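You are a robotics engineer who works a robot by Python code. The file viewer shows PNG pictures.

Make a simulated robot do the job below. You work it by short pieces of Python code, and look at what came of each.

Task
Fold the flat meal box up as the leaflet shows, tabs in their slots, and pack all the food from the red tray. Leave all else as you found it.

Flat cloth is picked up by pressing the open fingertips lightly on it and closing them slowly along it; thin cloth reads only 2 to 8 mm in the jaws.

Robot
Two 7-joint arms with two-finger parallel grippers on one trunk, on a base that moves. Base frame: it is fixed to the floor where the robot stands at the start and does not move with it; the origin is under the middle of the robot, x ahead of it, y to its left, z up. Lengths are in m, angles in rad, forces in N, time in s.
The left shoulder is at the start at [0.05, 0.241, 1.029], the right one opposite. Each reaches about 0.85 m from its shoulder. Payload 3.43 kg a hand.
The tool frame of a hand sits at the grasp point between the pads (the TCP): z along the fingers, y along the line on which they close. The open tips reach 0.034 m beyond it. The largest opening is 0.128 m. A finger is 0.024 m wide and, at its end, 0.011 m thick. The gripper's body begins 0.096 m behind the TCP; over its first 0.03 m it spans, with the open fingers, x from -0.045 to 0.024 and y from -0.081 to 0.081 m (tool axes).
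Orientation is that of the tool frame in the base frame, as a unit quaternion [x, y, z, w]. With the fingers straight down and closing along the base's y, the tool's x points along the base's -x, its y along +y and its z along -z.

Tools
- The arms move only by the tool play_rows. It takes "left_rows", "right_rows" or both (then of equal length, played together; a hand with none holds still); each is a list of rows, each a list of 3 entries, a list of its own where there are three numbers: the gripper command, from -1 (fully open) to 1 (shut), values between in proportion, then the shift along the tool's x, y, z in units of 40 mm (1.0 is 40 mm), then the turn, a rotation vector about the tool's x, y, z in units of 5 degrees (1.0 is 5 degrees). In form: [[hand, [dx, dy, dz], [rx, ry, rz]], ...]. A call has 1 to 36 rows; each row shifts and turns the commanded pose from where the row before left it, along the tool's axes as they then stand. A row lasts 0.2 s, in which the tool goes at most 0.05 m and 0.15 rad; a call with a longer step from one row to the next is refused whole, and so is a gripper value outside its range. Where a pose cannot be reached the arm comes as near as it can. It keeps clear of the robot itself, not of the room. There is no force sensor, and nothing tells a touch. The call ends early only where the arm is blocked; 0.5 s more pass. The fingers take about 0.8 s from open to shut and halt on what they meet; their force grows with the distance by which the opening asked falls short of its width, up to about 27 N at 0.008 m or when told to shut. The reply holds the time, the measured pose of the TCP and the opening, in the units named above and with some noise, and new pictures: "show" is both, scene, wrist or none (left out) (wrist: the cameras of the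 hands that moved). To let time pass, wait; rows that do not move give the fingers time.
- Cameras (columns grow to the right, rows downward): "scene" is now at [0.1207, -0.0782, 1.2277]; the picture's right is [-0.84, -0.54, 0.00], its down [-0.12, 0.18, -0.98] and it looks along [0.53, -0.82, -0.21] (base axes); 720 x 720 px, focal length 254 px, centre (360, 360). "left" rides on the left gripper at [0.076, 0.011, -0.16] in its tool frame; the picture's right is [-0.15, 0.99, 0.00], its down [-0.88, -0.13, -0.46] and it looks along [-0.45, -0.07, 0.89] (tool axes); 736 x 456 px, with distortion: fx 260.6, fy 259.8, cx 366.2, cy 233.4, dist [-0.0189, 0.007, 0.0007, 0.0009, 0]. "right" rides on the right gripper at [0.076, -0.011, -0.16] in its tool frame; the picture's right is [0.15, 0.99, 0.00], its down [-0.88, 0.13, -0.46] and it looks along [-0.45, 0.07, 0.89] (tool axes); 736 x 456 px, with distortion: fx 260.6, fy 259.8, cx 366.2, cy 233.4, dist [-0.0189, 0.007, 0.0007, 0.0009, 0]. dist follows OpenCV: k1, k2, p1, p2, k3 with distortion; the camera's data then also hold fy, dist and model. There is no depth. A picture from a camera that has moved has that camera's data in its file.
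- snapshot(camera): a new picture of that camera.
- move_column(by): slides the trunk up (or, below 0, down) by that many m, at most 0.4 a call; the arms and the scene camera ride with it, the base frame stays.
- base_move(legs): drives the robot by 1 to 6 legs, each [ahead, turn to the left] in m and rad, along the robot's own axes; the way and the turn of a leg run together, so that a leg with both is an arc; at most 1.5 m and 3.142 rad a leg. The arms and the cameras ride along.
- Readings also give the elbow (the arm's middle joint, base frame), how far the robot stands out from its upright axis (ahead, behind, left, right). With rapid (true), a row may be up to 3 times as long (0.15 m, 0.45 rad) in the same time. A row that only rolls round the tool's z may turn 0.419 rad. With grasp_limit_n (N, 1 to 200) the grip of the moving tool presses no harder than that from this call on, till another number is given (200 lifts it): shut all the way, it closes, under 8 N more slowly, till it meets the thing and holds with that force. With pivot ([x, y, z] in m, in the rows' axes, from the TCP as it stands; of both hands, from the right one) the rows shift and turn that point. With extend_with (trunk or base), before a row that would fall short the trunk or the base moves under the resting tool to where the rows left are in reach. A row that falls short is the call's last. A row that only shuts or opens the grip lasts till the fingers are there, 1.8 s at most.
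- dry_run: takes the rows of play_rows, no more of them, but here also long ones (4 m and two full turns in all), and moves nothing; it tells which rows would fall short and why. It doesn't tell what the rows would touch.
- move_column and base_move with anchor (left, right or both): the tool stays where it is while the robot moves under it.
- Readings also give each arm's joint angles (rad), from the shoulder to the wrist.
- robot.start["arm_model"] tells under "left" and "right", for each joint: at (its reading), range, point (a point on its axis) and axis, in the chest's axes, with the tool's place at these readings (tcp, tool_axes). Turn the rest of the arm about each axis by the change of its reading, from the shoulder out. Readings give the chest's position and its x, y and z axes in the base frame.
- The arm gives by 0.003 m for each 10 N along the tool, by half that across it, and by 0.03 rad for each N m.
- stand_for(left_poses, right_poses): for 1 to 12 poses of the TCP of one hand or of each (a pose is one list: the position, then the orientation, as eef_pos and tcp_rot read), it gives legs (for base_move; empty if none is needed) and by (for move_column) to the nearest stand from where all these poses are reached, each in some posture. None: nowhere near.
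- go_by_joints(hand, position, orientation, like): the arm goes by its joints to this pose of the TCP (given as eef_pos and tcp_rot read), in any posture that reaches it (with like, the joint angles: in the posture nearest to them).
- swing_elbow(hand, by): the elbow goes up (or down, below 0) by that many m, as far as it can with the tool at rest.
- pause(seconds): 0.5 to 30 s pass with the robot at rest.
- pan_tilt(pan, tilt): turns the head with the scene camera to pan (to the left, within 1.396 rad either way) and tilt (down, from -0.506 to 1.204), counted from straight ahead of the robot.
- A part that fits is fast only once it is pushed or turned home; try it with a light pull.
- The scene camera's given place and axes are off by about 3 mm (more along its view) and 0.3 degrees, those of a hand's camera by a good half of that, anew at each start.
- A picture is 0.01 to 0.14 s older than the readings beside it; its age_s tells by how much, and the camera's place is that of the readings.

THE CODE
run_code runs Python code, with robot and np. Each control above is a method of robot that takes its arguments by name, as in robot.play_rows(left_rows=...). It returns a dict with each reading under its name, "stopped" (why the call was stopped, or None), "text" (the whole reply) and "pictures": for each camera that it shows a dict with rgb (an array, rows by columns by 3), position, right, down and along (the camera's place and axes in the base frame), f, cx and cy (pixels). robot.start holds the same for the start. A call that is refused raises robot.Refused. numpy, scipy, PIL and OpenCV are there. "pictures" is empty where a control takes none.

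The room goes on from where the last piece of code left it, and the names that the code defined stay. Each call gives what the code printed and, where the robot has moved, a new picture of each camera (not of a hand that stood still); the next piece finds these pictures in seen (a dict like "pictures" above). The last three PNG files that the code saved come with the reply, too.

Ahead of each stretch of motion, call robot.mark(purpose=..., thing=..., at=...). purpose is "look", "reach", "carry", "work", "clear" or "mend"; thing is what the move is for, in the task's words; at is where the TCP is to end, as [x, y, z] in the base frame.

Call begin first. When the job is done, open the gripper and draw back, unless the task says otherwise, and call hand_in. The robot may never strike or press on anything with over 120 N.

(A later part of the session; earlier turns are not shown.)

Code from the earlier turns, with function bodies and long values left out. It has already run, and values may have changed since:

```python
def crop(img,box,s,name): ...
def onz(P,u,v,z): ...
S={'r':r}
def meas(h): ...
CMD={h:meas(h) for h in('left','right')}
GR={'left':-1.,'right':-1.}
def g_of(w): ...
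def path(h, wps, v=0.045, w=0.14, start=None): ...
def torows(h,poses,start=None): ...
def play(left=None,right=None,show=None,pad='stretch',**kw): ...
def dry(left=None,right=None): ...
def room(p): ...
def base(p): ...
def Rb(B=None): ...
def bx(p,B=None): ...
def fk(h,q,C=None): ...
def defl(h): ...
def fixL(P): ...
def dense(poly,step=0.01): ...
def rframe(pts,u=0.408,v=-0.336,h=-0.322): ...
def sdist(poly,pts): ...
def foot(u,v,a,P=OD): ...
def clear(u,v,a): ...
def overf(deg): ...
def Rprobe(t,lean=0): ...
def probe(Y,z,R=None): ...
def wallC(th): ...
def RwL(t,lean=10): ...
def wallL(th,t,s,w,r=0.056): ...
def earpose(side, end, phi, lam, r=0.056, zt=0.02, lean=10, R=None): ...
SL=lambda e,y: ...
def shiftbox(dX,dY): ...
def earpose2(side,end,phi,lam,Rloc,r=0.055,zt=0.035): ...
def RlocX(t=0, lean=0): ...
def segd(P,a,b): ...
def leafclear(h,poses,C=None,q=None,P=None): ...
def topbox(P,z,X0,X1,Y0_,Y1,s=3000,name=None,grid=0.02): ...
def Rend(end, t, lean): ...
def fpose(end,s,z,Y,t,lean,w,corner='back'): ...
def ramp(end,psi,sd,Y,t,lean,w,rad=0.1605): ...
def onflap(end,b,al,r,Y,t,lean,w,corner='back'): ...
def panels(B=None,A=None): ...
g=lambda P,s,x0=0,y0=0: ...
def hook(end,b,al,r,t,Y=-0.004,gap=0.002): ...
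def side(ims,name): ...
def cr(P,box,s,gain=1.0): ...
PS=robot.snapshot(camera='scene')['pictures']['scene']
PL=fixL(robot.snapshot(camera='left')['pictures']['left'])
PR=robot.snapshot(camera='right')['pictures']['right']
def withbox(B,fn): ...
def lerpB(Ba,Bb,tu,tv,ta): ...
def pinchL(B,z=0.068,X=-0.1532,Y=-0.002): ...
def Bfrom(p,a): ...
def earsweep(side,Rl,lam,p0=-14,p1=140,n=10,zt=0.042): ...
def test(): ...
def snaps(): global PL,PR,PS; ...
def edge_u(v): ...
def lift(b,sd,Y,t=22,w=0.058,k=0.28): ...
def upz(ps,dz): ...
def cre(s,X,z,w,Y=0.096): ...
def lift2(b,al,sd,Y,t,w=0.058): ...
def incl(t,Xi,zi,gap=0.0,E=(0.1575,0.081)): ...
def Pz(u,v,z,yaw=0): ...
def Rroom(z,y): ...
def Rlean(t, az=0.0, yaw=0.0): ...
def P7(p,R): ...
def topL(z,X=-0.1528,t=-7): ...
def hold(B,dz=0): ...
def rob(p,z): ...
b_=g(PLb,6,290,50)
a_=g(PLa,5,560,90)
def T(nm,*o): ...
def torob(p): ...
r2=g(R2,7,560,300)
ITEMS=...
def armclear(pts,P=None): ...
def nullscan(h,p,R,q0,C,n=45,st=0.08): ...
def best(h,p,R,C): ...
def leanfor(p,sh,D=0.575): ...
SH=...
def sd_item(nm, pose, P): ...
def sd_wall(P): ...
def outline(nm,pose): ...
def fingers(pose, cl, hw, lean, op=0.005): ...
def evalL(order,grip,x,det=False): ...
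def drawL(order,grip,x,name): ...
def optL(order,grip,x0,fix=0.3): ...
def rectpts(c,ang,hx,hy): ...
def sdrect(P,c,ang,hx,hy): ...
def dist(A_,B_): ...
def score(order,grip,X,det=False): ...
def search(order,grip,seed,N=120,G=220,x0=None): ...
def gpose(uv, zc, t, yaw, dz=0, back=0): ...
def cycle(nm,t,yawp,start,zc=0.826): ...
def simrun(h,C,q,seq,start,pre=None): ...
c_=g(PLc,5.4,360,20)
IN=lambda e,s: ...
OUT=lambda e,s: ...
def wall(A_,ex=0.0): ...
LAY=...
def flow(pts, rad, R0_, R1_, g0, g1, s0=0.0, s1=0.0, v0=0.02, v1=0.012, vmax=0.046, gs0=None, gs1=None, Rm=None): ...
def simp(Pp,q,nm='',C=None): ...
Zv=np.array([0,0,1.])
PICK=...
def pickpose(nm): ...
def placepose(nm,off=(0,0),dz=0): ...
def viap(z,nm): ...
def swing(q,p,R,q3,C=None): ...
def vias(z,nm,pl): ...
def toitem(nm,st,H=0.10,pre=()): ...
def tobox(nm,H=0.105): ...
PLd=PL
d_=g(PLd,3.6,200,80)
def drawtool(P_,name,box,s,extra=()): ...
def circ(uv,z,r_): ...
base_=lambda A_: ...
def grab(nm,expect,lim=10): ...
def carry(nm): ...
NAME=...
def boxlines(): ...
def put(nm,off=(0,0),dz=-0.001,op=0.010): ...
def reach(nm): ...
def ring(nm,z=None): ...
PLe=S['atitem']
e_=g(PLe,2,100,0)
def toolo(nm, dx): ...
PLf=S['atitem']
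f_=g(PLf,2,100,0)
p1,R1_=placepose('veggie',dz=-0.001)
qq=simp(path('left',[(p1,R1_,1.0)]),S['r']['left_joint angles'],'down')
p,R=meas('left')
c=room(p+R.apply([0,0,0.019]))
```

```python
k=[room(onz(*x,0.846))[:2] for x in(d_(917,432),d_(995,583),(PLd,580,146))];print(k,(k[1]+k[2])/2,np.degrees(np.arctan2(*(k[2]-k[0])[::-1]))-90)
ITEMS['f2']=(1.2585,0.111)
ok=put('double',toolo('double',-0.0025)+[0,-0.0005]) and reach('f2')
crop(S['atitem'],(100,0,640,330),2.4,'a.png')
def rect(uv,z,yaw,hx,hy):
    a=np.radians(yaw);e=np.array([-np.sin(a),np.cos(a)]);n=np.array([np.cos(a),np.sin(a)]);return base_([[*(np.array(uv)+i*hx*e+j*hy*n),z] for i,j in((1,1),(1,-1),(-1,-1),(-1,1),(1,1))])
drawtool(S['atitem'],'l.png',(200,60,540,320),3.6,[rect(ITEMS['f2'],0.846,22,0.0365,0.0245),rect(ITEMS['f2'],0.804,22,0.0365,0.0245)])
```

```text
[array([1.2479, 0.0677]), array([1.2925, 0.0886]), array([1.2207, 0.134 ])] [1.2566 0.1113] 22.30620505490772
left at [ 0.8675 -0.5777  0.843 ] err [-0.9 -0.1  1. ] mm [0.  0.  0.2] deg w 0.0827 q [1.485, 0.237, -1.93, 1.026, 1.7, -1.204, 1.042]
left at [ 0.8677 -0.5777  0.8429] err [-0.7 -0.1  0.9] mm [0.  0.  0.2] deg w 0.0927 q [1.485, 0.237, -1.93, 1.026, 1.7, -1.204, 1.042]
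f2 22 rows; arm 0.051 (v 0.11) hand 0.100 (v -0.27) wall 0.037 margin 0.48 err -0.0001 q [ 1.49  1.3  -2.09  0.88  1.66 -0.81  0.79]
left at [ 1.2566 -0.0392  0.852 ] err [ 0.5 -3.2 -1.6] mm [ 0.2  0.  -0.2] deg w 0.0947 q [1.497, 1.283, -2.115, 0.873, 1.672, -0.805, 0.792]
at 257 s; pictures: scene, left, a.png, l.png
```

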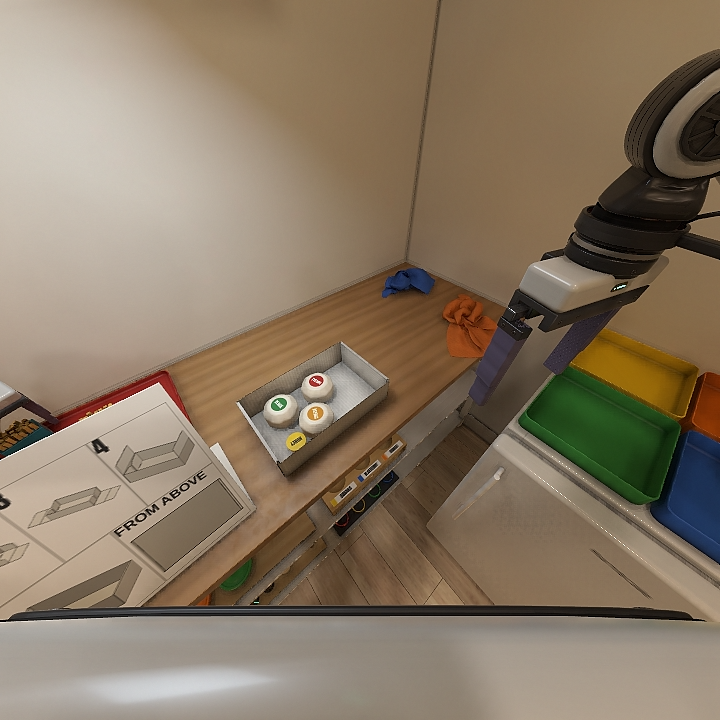

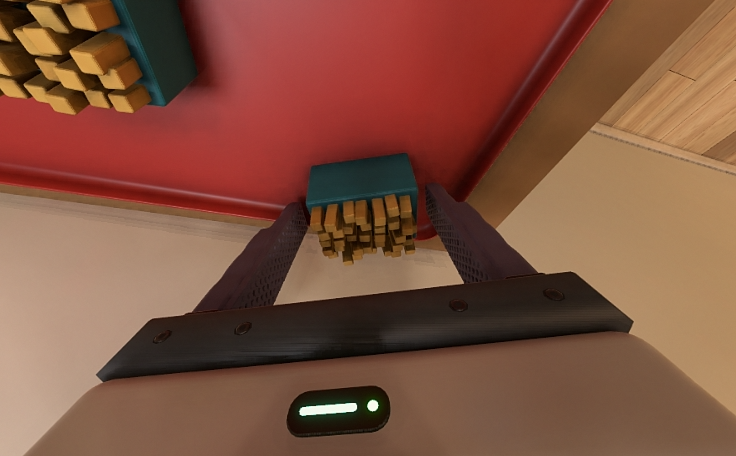

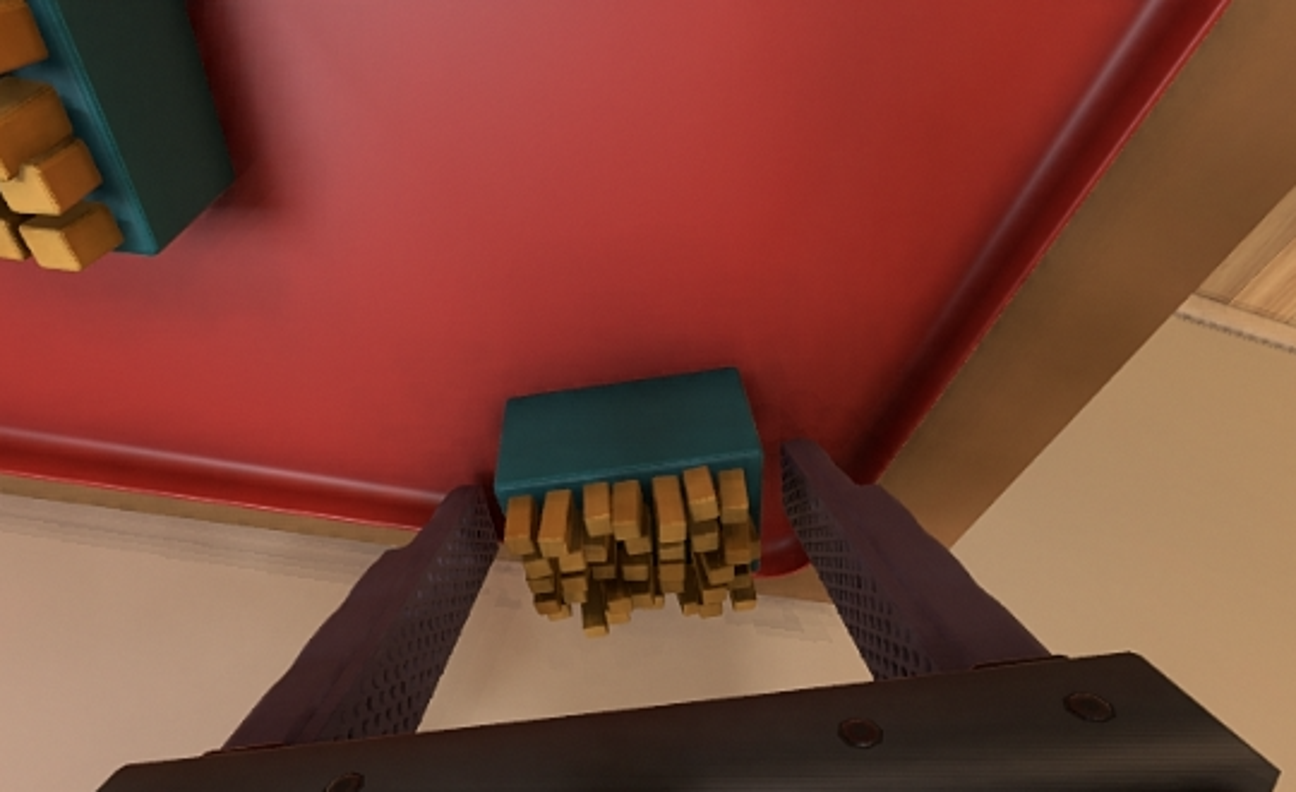

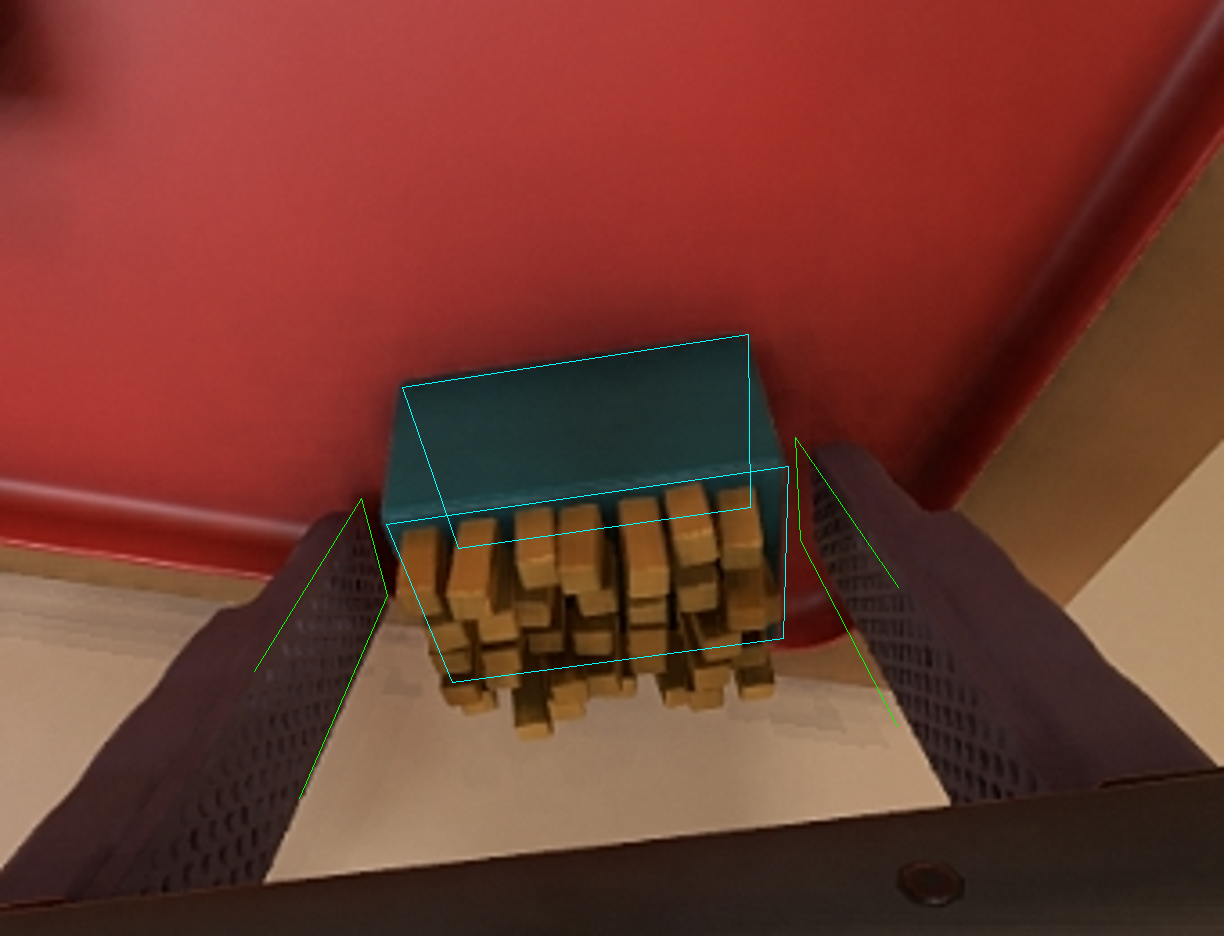

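```python
ok=grab('f2',(0.066,0.078)) and carry('f2')
snaps();p,R=meas('left');c=room(p+R.apply([0,0,0.019]))
def rectB(nm,z,ang): X,Y,_=LAY[nm];return rect(room(bx([X,Y,0]))[:2],0.8015+z,ang,0.0365,0.0245)
drawtool(PL,'l.png',(100,0,640,330),2.4,[rect(c[:2],c[2]+0.008,-90,0.0365,0.0245),rect(c[:2],c[2]-0.032,-90,0.0365,0.0245),ring('double',0.03),ring('cheese',0.03),rectB('f2',0,-90)]+boxlines());crop(PS,(225,300,400,485),5.5,'s.png')
```

```text
left at [ 1.2566 -0.0388  0.852 ] err [ 0.5 -2.8 -1.6] mm [ 0.3  0.1 -0.1] deg w 0.0716 q [1.499, 1.285, -2.115, 0.874, 1.67, -0.805, 0.792]
f2 20 rows; arm 0.060 (v 0.11) hand 0.058 (v -0.40) wall 0.037 margin 0.45 err -0.0001 q [ 1.67  0.33 -1.89  1.23  1.75 -0.95  0.03]
left at [ 0.8521 -0.6514  0.954 ] err [0.9 2.1 0.4] mm [-0.2  0.3 -0.2] deg w 0.0716 q [1.606, 0.356, -1.782, 1.232, 1.665, -1.007, 0.023]
t 264.5
at 264 s; pictures: scene, left, l.png, s.png
```

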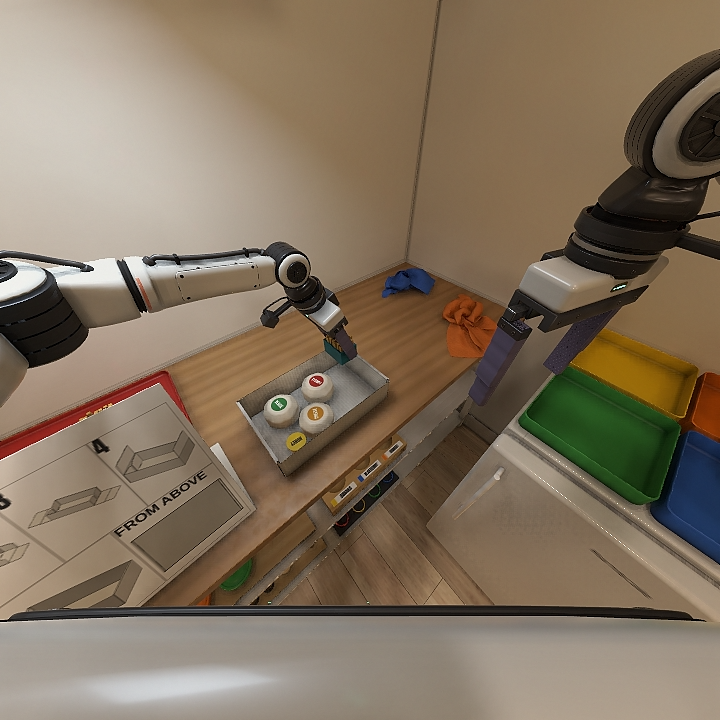

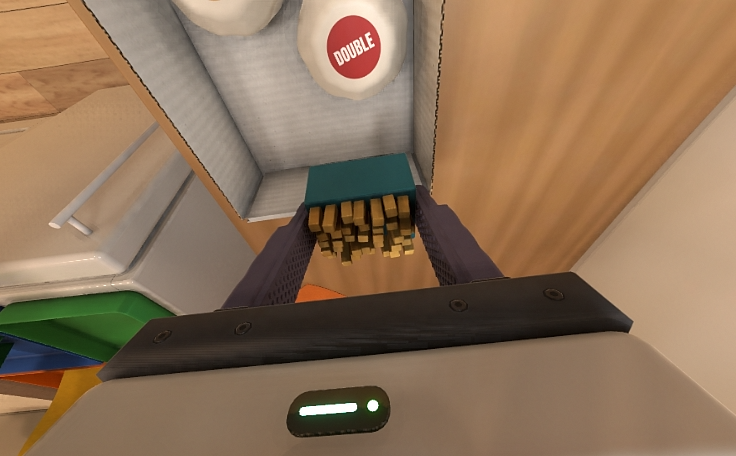

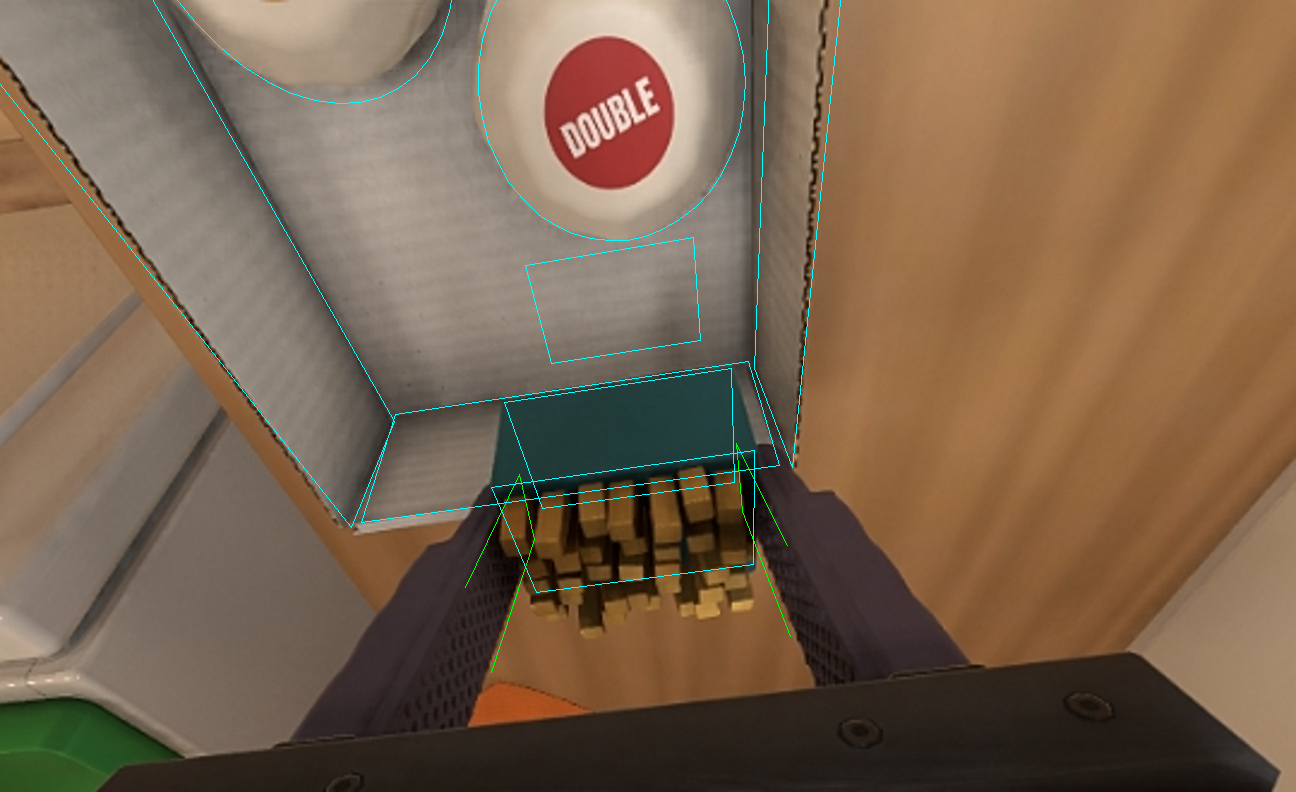

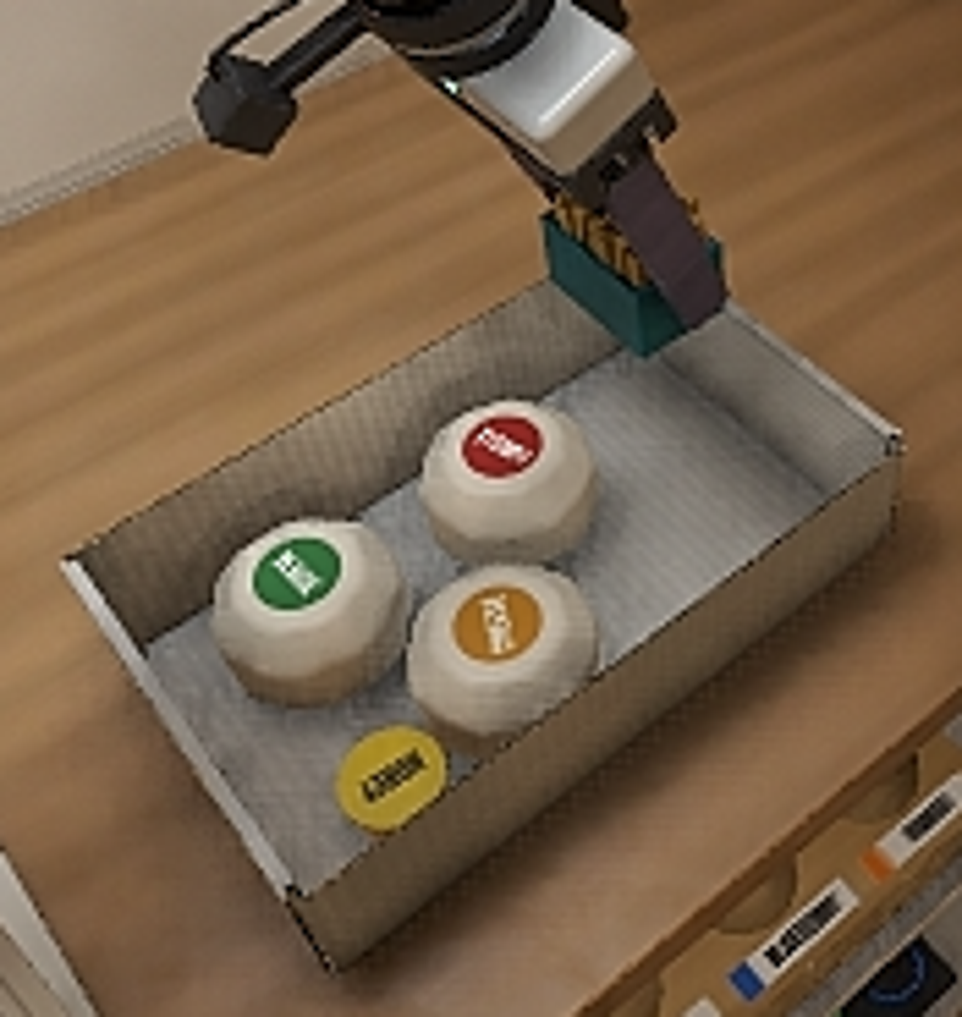

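```python
ITEMS['f1']=(1.179,-0.0372);PICK['f1']=(0,-84.8,0.830,0.074)
ok=put('f2',(0.001,0.0),dz=-0.002,op=0.008) and reach('f1') and grab('f1',(0.042,0.054)) and carry('f1')
snaps();p,R=meas('left');c=room(p+R.apply([0,0,0.019]))
drawtool(PL,'l.png',(100,0,640,330),2.4,[rect(c[:2],c[2]+0.013,-90,0.036,0.0245),rect(c[:2],c[2]-0.027,-90,0.036,0.0245),ring('double',0.03),ring('cheese',0.03),rectB('f2',0.042,-90),rectB('f1',0,-90)]+boxlines());crop(PS,(225,300,400,485),5.5,'s.png');crop(S['atitem'],(100,0,640,330),2,'a.png')
```

```text
left at [ 0.8516 -0.6548  0.8499] err [ 0.6 -0.3  0.3] mm [ 0.  -0.3 -0.1] deg w 0.0716 q [1.438, 0.279, -1.864, 1.1, 1.606, -0.836, -0.01]
left at [ 0.8517 -0.6548  0.8498] err [ 0.7 -0.3  0.2] mm [ 0.1 -0.2 -0.1] deg w 0.0794 q [1.436, 0.281, -1.862, 1.1, 1.606, -0.838, -0.012]
f1 19 rows; arm 0.051 (v -0.55) hand 0.094 (v -0.44) wall 0.059 margin 0.60 err -0.0000 q [ 1.46  1.14 -1.92  0.92  1.82 -1.18 -1.  ]
left at [ 1.1684 -0.1705  0.8482] err [ 1.5  1.7 -0.8] mm [-0.1 -0.1 -0.1] deg w 0.0737 q [1.433, 1.14, -1.888, 0.913, 1.805, -1.187, -1.011]
left at [ 1.1685 -0.1706  0.8486] err [ 1.6  1.6 -0.4] mm [-0.1 -0.1 -0.1] deg w 0.0498 q [1.433, 1.141, -1.888, 0.915, 1.803, -1.187, -1.011]
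f1 17 rows; arm 0.067 (v -0.04) hand 0.086 (v -0.35) wall 0.059 margin 0.42 err -0.0000 q [ 1.65  0.02 -1.85  1.    1.79 -1.38  1.68]
left at [ 0.7734 -0.6371  0.9457] err [ 1.9  1.3 -3.3] mm [0.  0.3 0.2] deg w 0.0498 q [1.655, 0.023, -1.878, 1.0, 1.817, -1.361, 1.672]
t 277.7
at 278 s; pictures: scene, left, l.png, s.png, a.png
```

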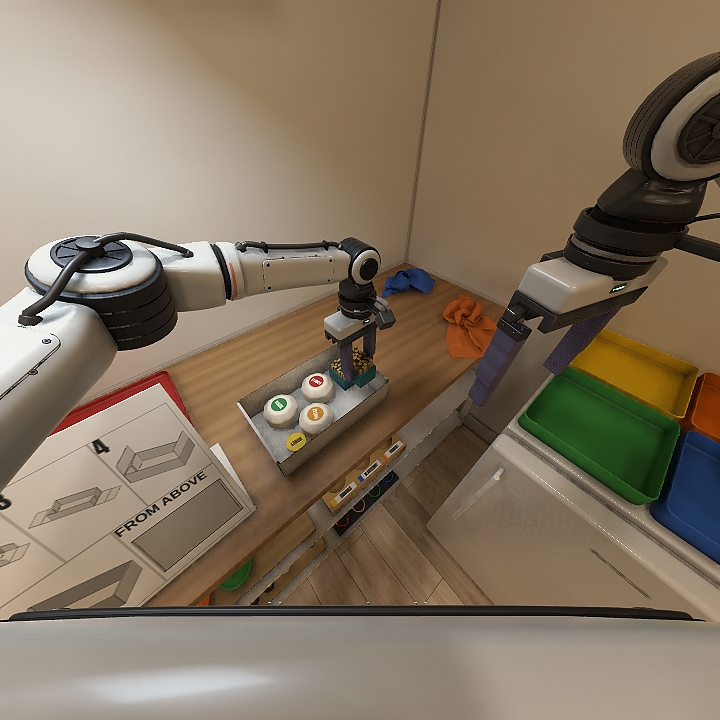

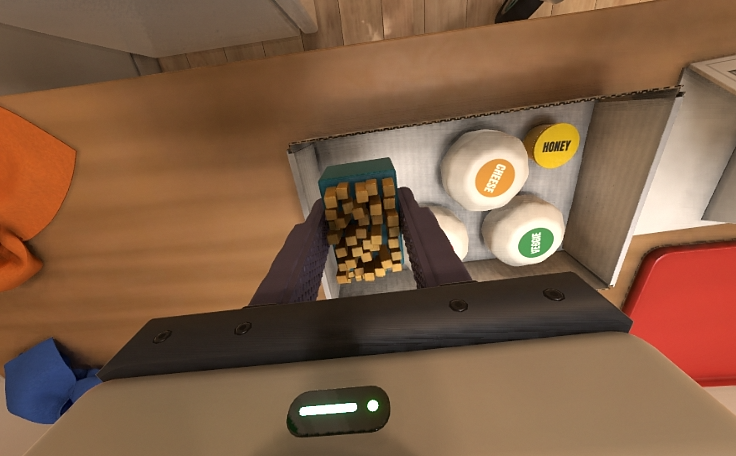

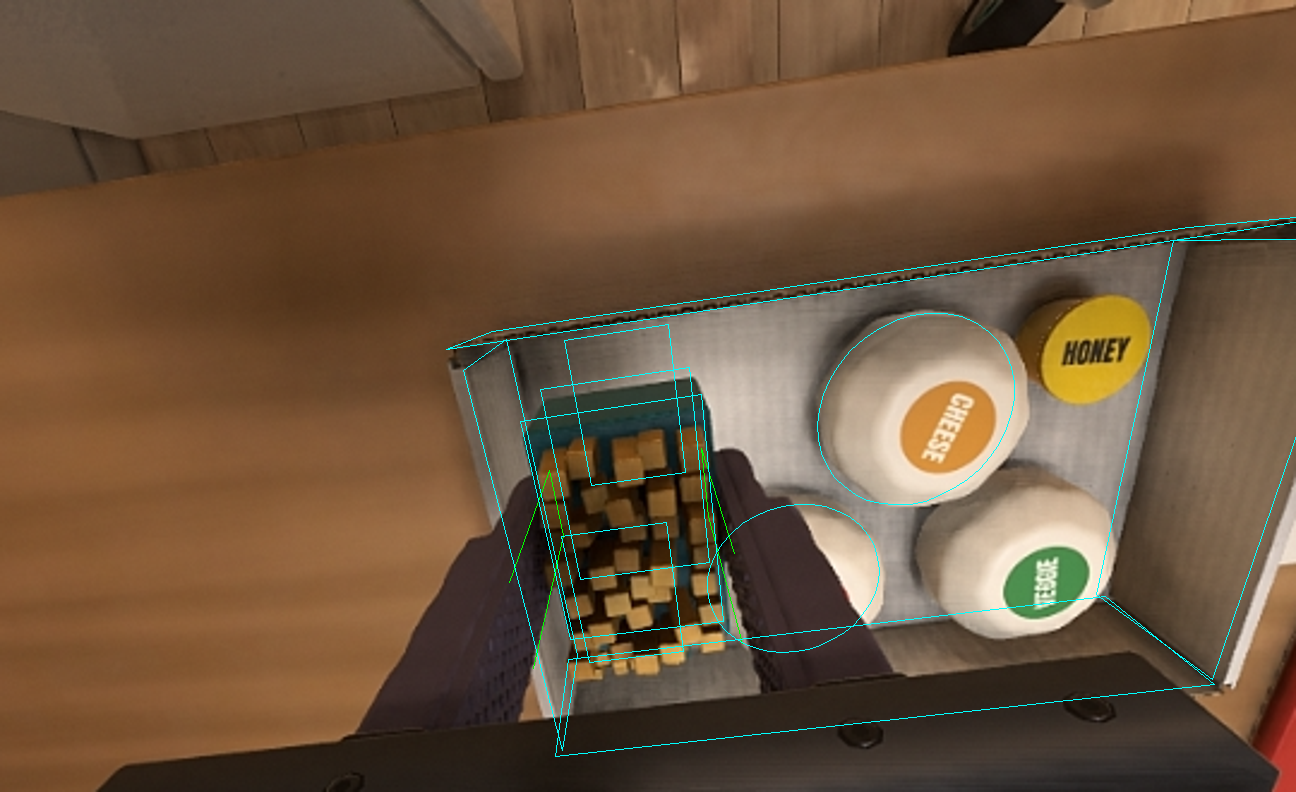

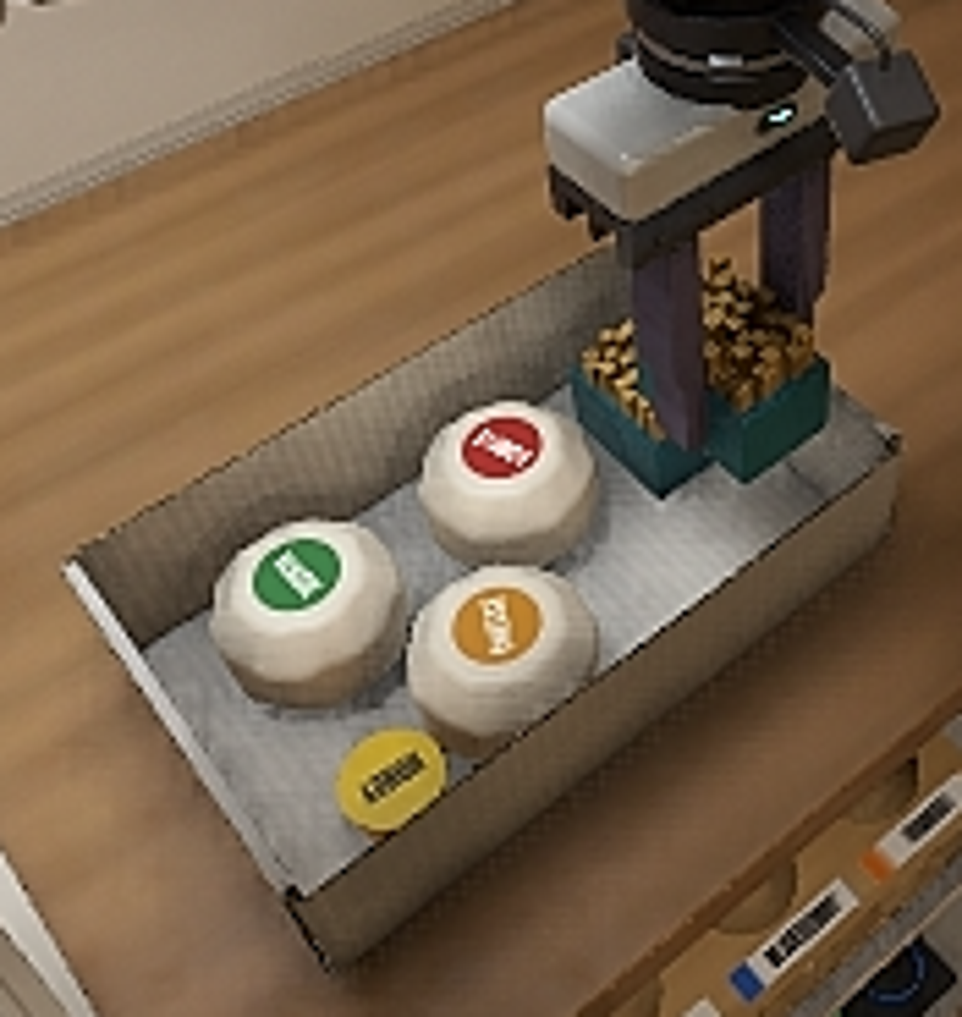

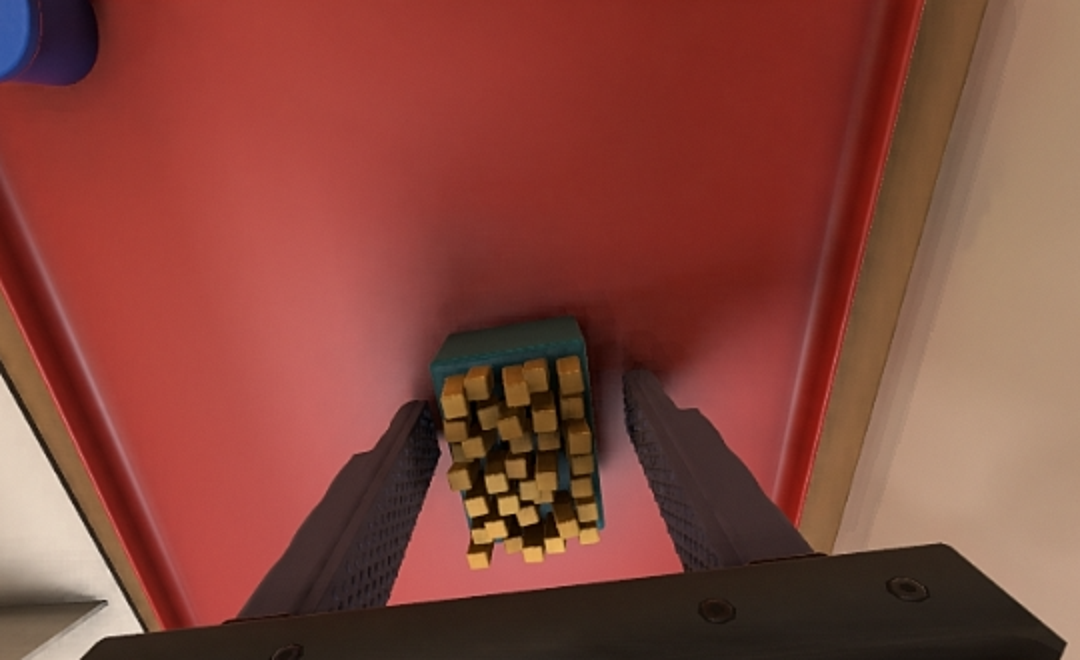

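```python
ITEMS['ranch']=(1.0385,0.101);LAY['ranch']=(0.0425,-0.0447,-90);LAY['f1']=(0.0995,-0.0494,0)
p1,R1_=placepose('f1');q0=simp(path('left',[(p1,R1_,1.0)]),S['r']['left_joint angles'],'down')
for t_,yw in((-15,0),(-18,0),(-15,-12)):
    PICK['ranch']=(t_,yw,0.827,0.068);print(t_,yw)
    q=simp(toitem('ranch',(p1,R1_,g_of(0.058))),q0,' reach');Tb=tobox('ranch');pl_=placepose('ranch');simp(Tb+path('left',[(pl_[0],pl_[1],1.0)],start=Tb[-1]),q,' carry')
    p,R=pickpose('ranch');print('  min u of tips',min(room(p+R.apply([x,s*0.045,0.034]))[0] for x in(-.012,.012) for s in(-1,1)).round(3))
print('rim',[room(onz(*f_(*uv),0.818)).round(3) for uv in((700,215),(900,272),(1050,312))],'floor edge',room(onz(*f_(900,300),0.803)).round(3))
```

```text
down 3 rows; arm 0.101 (v -0.55) hand 0.237 (v -0.55) wall 0.435 margin 0.35 err -0.0000 q [ 1.47 -0.05 -1.94  0.86  1.74 -1.23  1.63]
-15 0
 reach 23 rows; arm 0.031 (v 0.10) hand 0.039 (v 0.10) wall 0.142 margin 0.35 err -0.0000 q [ 1.62  1.58 -2.12  1.29  1.83 -1.33  0.37]
 carry 22 rows; arm 0.038 (v 0.10) hand 0.042 (v 0.10) wall 0.109 margin 0.30 err -0.0001 q [ 1.43 -0.11 -1.95  0.73  1.75 -1.49 -0.01]
  min u of tips 1.023
-18 0
 reach 23 rows; arm 0.034 (v 0.10) hand 0.050 (v 0.10) wall 0.134 margin 0.32 err -0.0000 q [ 1.57  1.53 -2.1   1.21  1.89 -1.37  0.32]
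 carry 22 rows; arm 0.042 (v 0.10) hand 0.052 (v 0.10) wall 0.103 margin 0.22 err -0.0001 q [ 1.4  -0.18 -1.95  0.57  1.74 -1.56 -0.08]
  min u of tips 1.022
-15 -12
 reach 23 rows; arm 0.031 (v 0.10) hand 0.040 (v 0.10) wall 0.142 margin 0.33 err -0.0000 q [ 1.62  1.57 -2.12  1.31  1.77 -1.34  0.22]
 carry 22 rows; arm 0.039 (v 0.10) hand 0.042 (v 0.10) wall 0.109 margin 0.30 err -0.0001 q [ 1.43 -0.1  -1.95  0.73  1.75 -1.49 -0.01]
  min u of tips 1.014
rim [array([0.998, 0.02 , 0.818]), array([1.   , 0.094, 0.818]), array([1.002, 0.154, 0.818])] floor edge [1.01  0.11  0.803]
at 278 s; pictures: none, as the robot has not moved
```

```python
PICK['ranch']=(-15,0,0.827,0.068)
ok=put('f1',(0,-0.0015),dz=-0.001,op=0.007) and reach('ranch')
print('arm clear now',armclear(fk('left',S['r']['left_joint angles'])[2]))
if ok:
    ok=grab('ranch',(0.036,0.049)) and carry('ranch')
snaps();p,R=meas('left');c=room(p+R.apply([0,0,0.019]))
drawtool(PL,'l.png',(100,0,640,330),2.4,[circ(c[:2],c[2]+0.007,0.0225),ring('double',0.03),ring('cheese',0.03),rectB('f2',0.042,-90),rectB('f1',0.042,-90),ring('ranch')]+boxlines());crop(PS,(225,300,400,485),5.5,'s.png');crop(S['atitem'],(0,0,736,456),1.6,'a.png')
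```

```text
left at [ 0.7721 -0.6398  0.8479] err [ 2.2 -0.1  1.9] mm [ 0.1 -0.1  0.2] deg w 0.0498 q [1.47, -0.052, -1.944, 0.846, 1.742, -1.23, 1.621]
left at [ 0.7716 -0.6397  0.8446] err [ 1.7 -0.  -1.4] mm [ 0.2 -0.1  0.2] deg w 0.0566 q [1.466, -0.054, -1.946, 0.845, 1.74, -1.229, 1.621]
ranch 23 rows; arm 0.031 (v 0.10) hand 0.039 (v 0.10) wall 0.142 margin 0.35 err -0.0000 q [ 1.62  1.58 -2.12  1.28  1.83 -1.33  0.36]
left at [ 1.0476 -0.0176  0.8451] err [-0.5  1.8 -0.3] mm [0.1 0.1 0.1] deg w 0.0687 q [1.539, 1.58, -2.033, 1.283, 1.826, -1.344, 0.365]
arm clear now 0.029790438158420245
left at [ 1.0478 -0.0196  0.8446] err [-0.3 -0.2 -0.8] mm [ 0.1 -0.   0.1] deg w 0.0431 q [1.538, 1.578, -2.032, 1.285, 1.826, -1.342, 0.368]
ranch 19 rows; arm 0.038 (v 0.10) hand 0.042 (v 0.10) wall 0.109 margin 0.32 err -0.0001 q [ 1.6  -0.02 -1.81  0.9   1.76 -1.66  0.06]
left at [ 0.7843 -0.5896  0.9429] err [ 2.1 -0.8 -2.5] mm [0.1 0.1 0.2] deg w 0.0431 q [1.564, -0.019, -1.751, 0.88, 1.698, -1.689, 0.054]
t 292.7
at 293 s; pictures: scene, left, l.png, s.png, a.png
```

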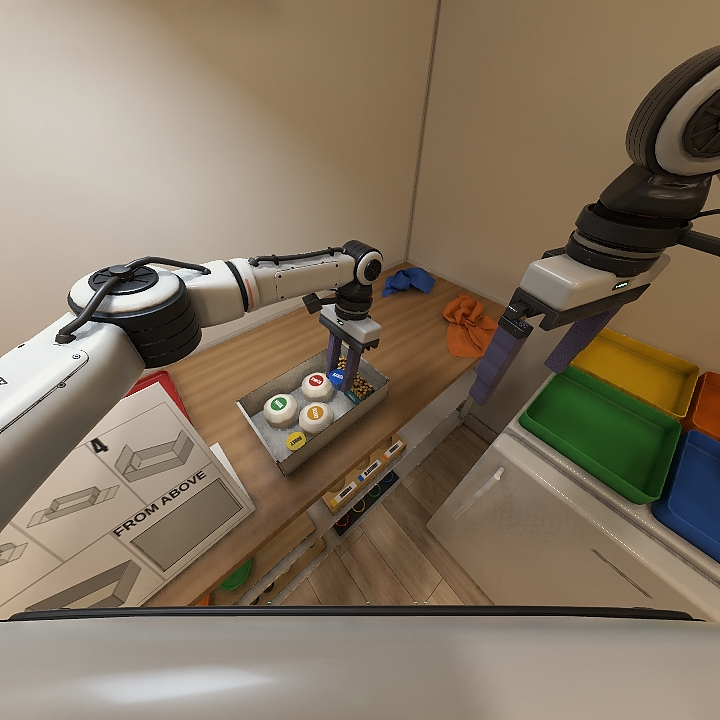

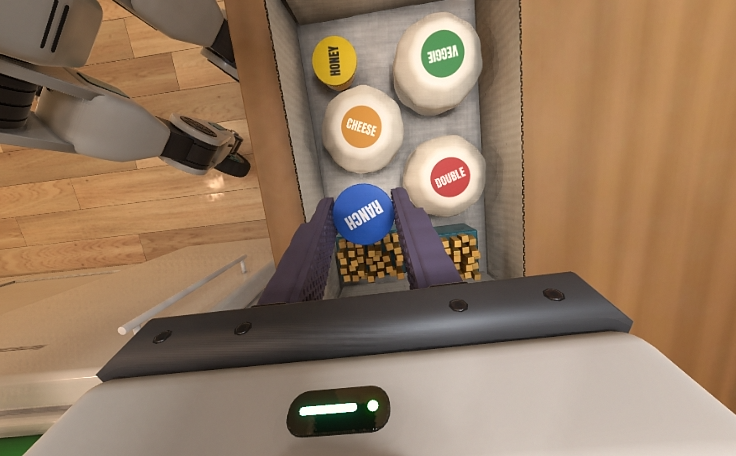

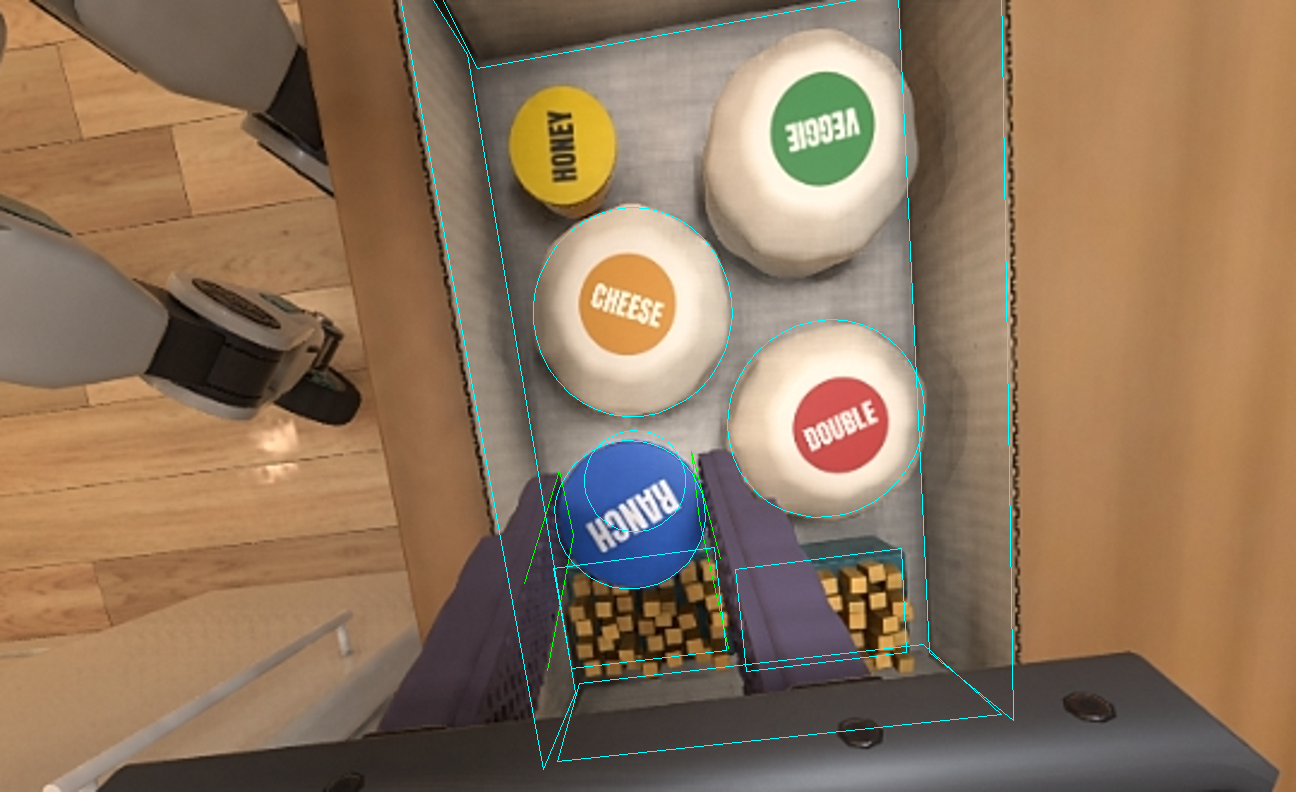

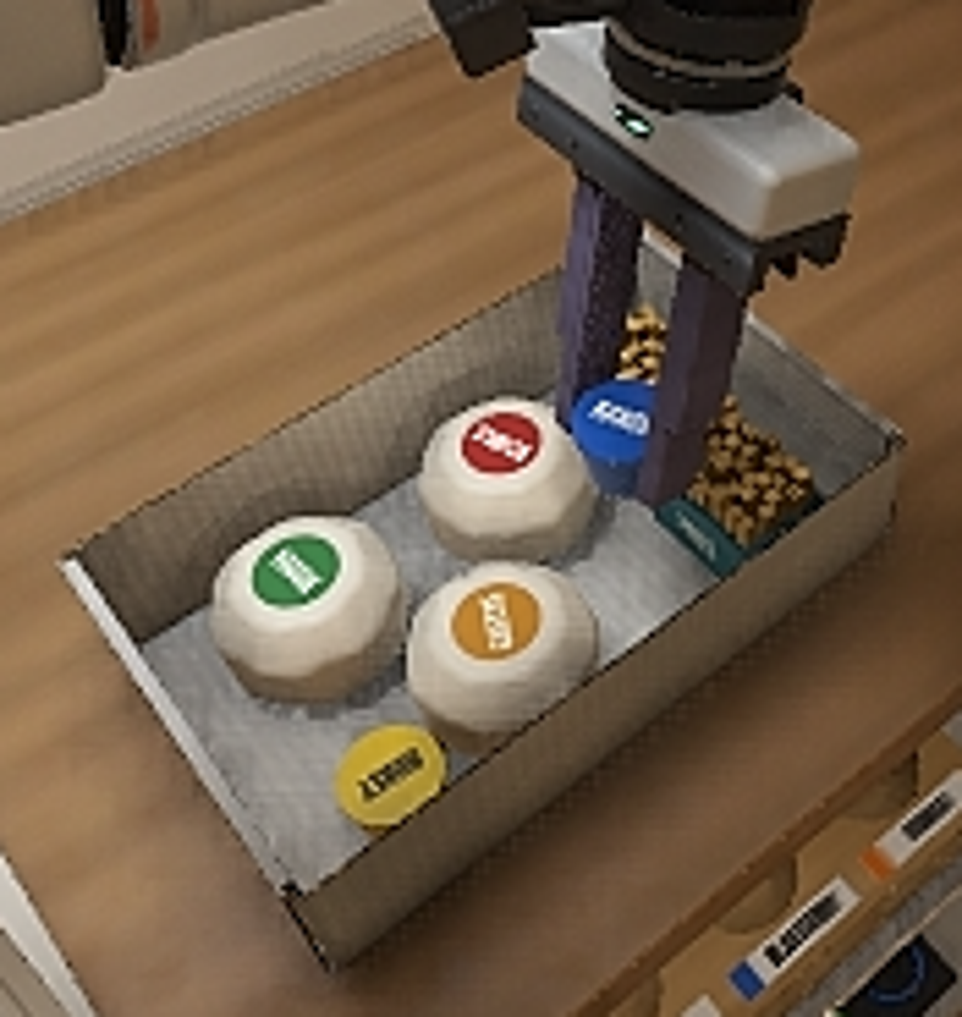

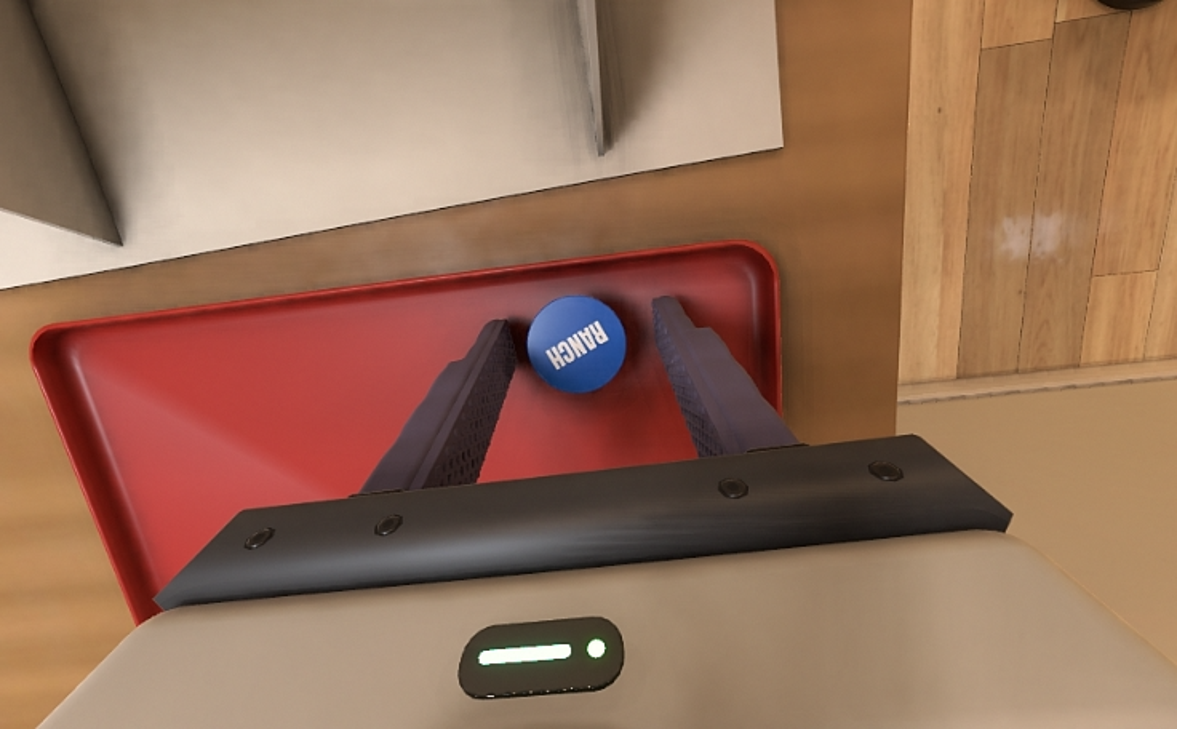

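```python
ok=put('ranch',(0,-0.0005),dz=-0.0015,op=0.008)
if ok:
    p,R=CMD['left'];pe=base([0.80,-0.40,1.13]);Re=Rlean(0,0,-60)
    Pp=flow([p,p+0.15*Zv,pe],[(0.06,0.08)],R,Re,GR['left'],-1.0,s0=0.09,v0=0.018,v1=0.02,gs0=0.10,gs1=0.03)
    simp(Pp,S['r']['left_joint angles'],'back');dry(Pp)
    robot.mark(purpose='clear',thing='packed meal box',at=list(map(float,pe)))
    r=play(left=Pp)
snaps();crop(PS,(225,325,400,485),6.5,'s.png');crop(PL,(0,0,736,456),1.9,'l.png');crop(PR,(360,200,736,420),3.4,'r.png')
```

```text
left at [ 0.7823 -0.5897  0.8438] err [ 0.6 -1.   1.9] mm [-0.2 -0.1  0.4] deg w 0.0431 q [1.386, -0.094, -1.827, 0.717, 1.625, -1.536, -0.007]
left at [ 0.7827 -0.5898  0.8421] err [ 1.  -1.1  0.2] mm [0.4 0.1 0.3] deg w 0.051 q [1.381, -0.105, -1.826, 0.691, 1.628, -1.543, -0.024]
back 9 rows; arm 0.098 (v -0.50) hand 0.152 (v -0.40) wall 0.395 margin 0.32 err -0.0000 q [ 1.95  0.46 -1.57  1.71  1.93 -1.69  0.96]
left every row is in reach
left at [ 0.7513 -0.4886  1.1318] err [2.5 0.6 1.8] mm [0. 0. 0.] deg w 0.1278 q [1.936, 0.459, -1.546, 1.702, 1.92, -1.709, 0.955]
at 297 s; pictures: scene, left, s.png, l.png, r.png
```

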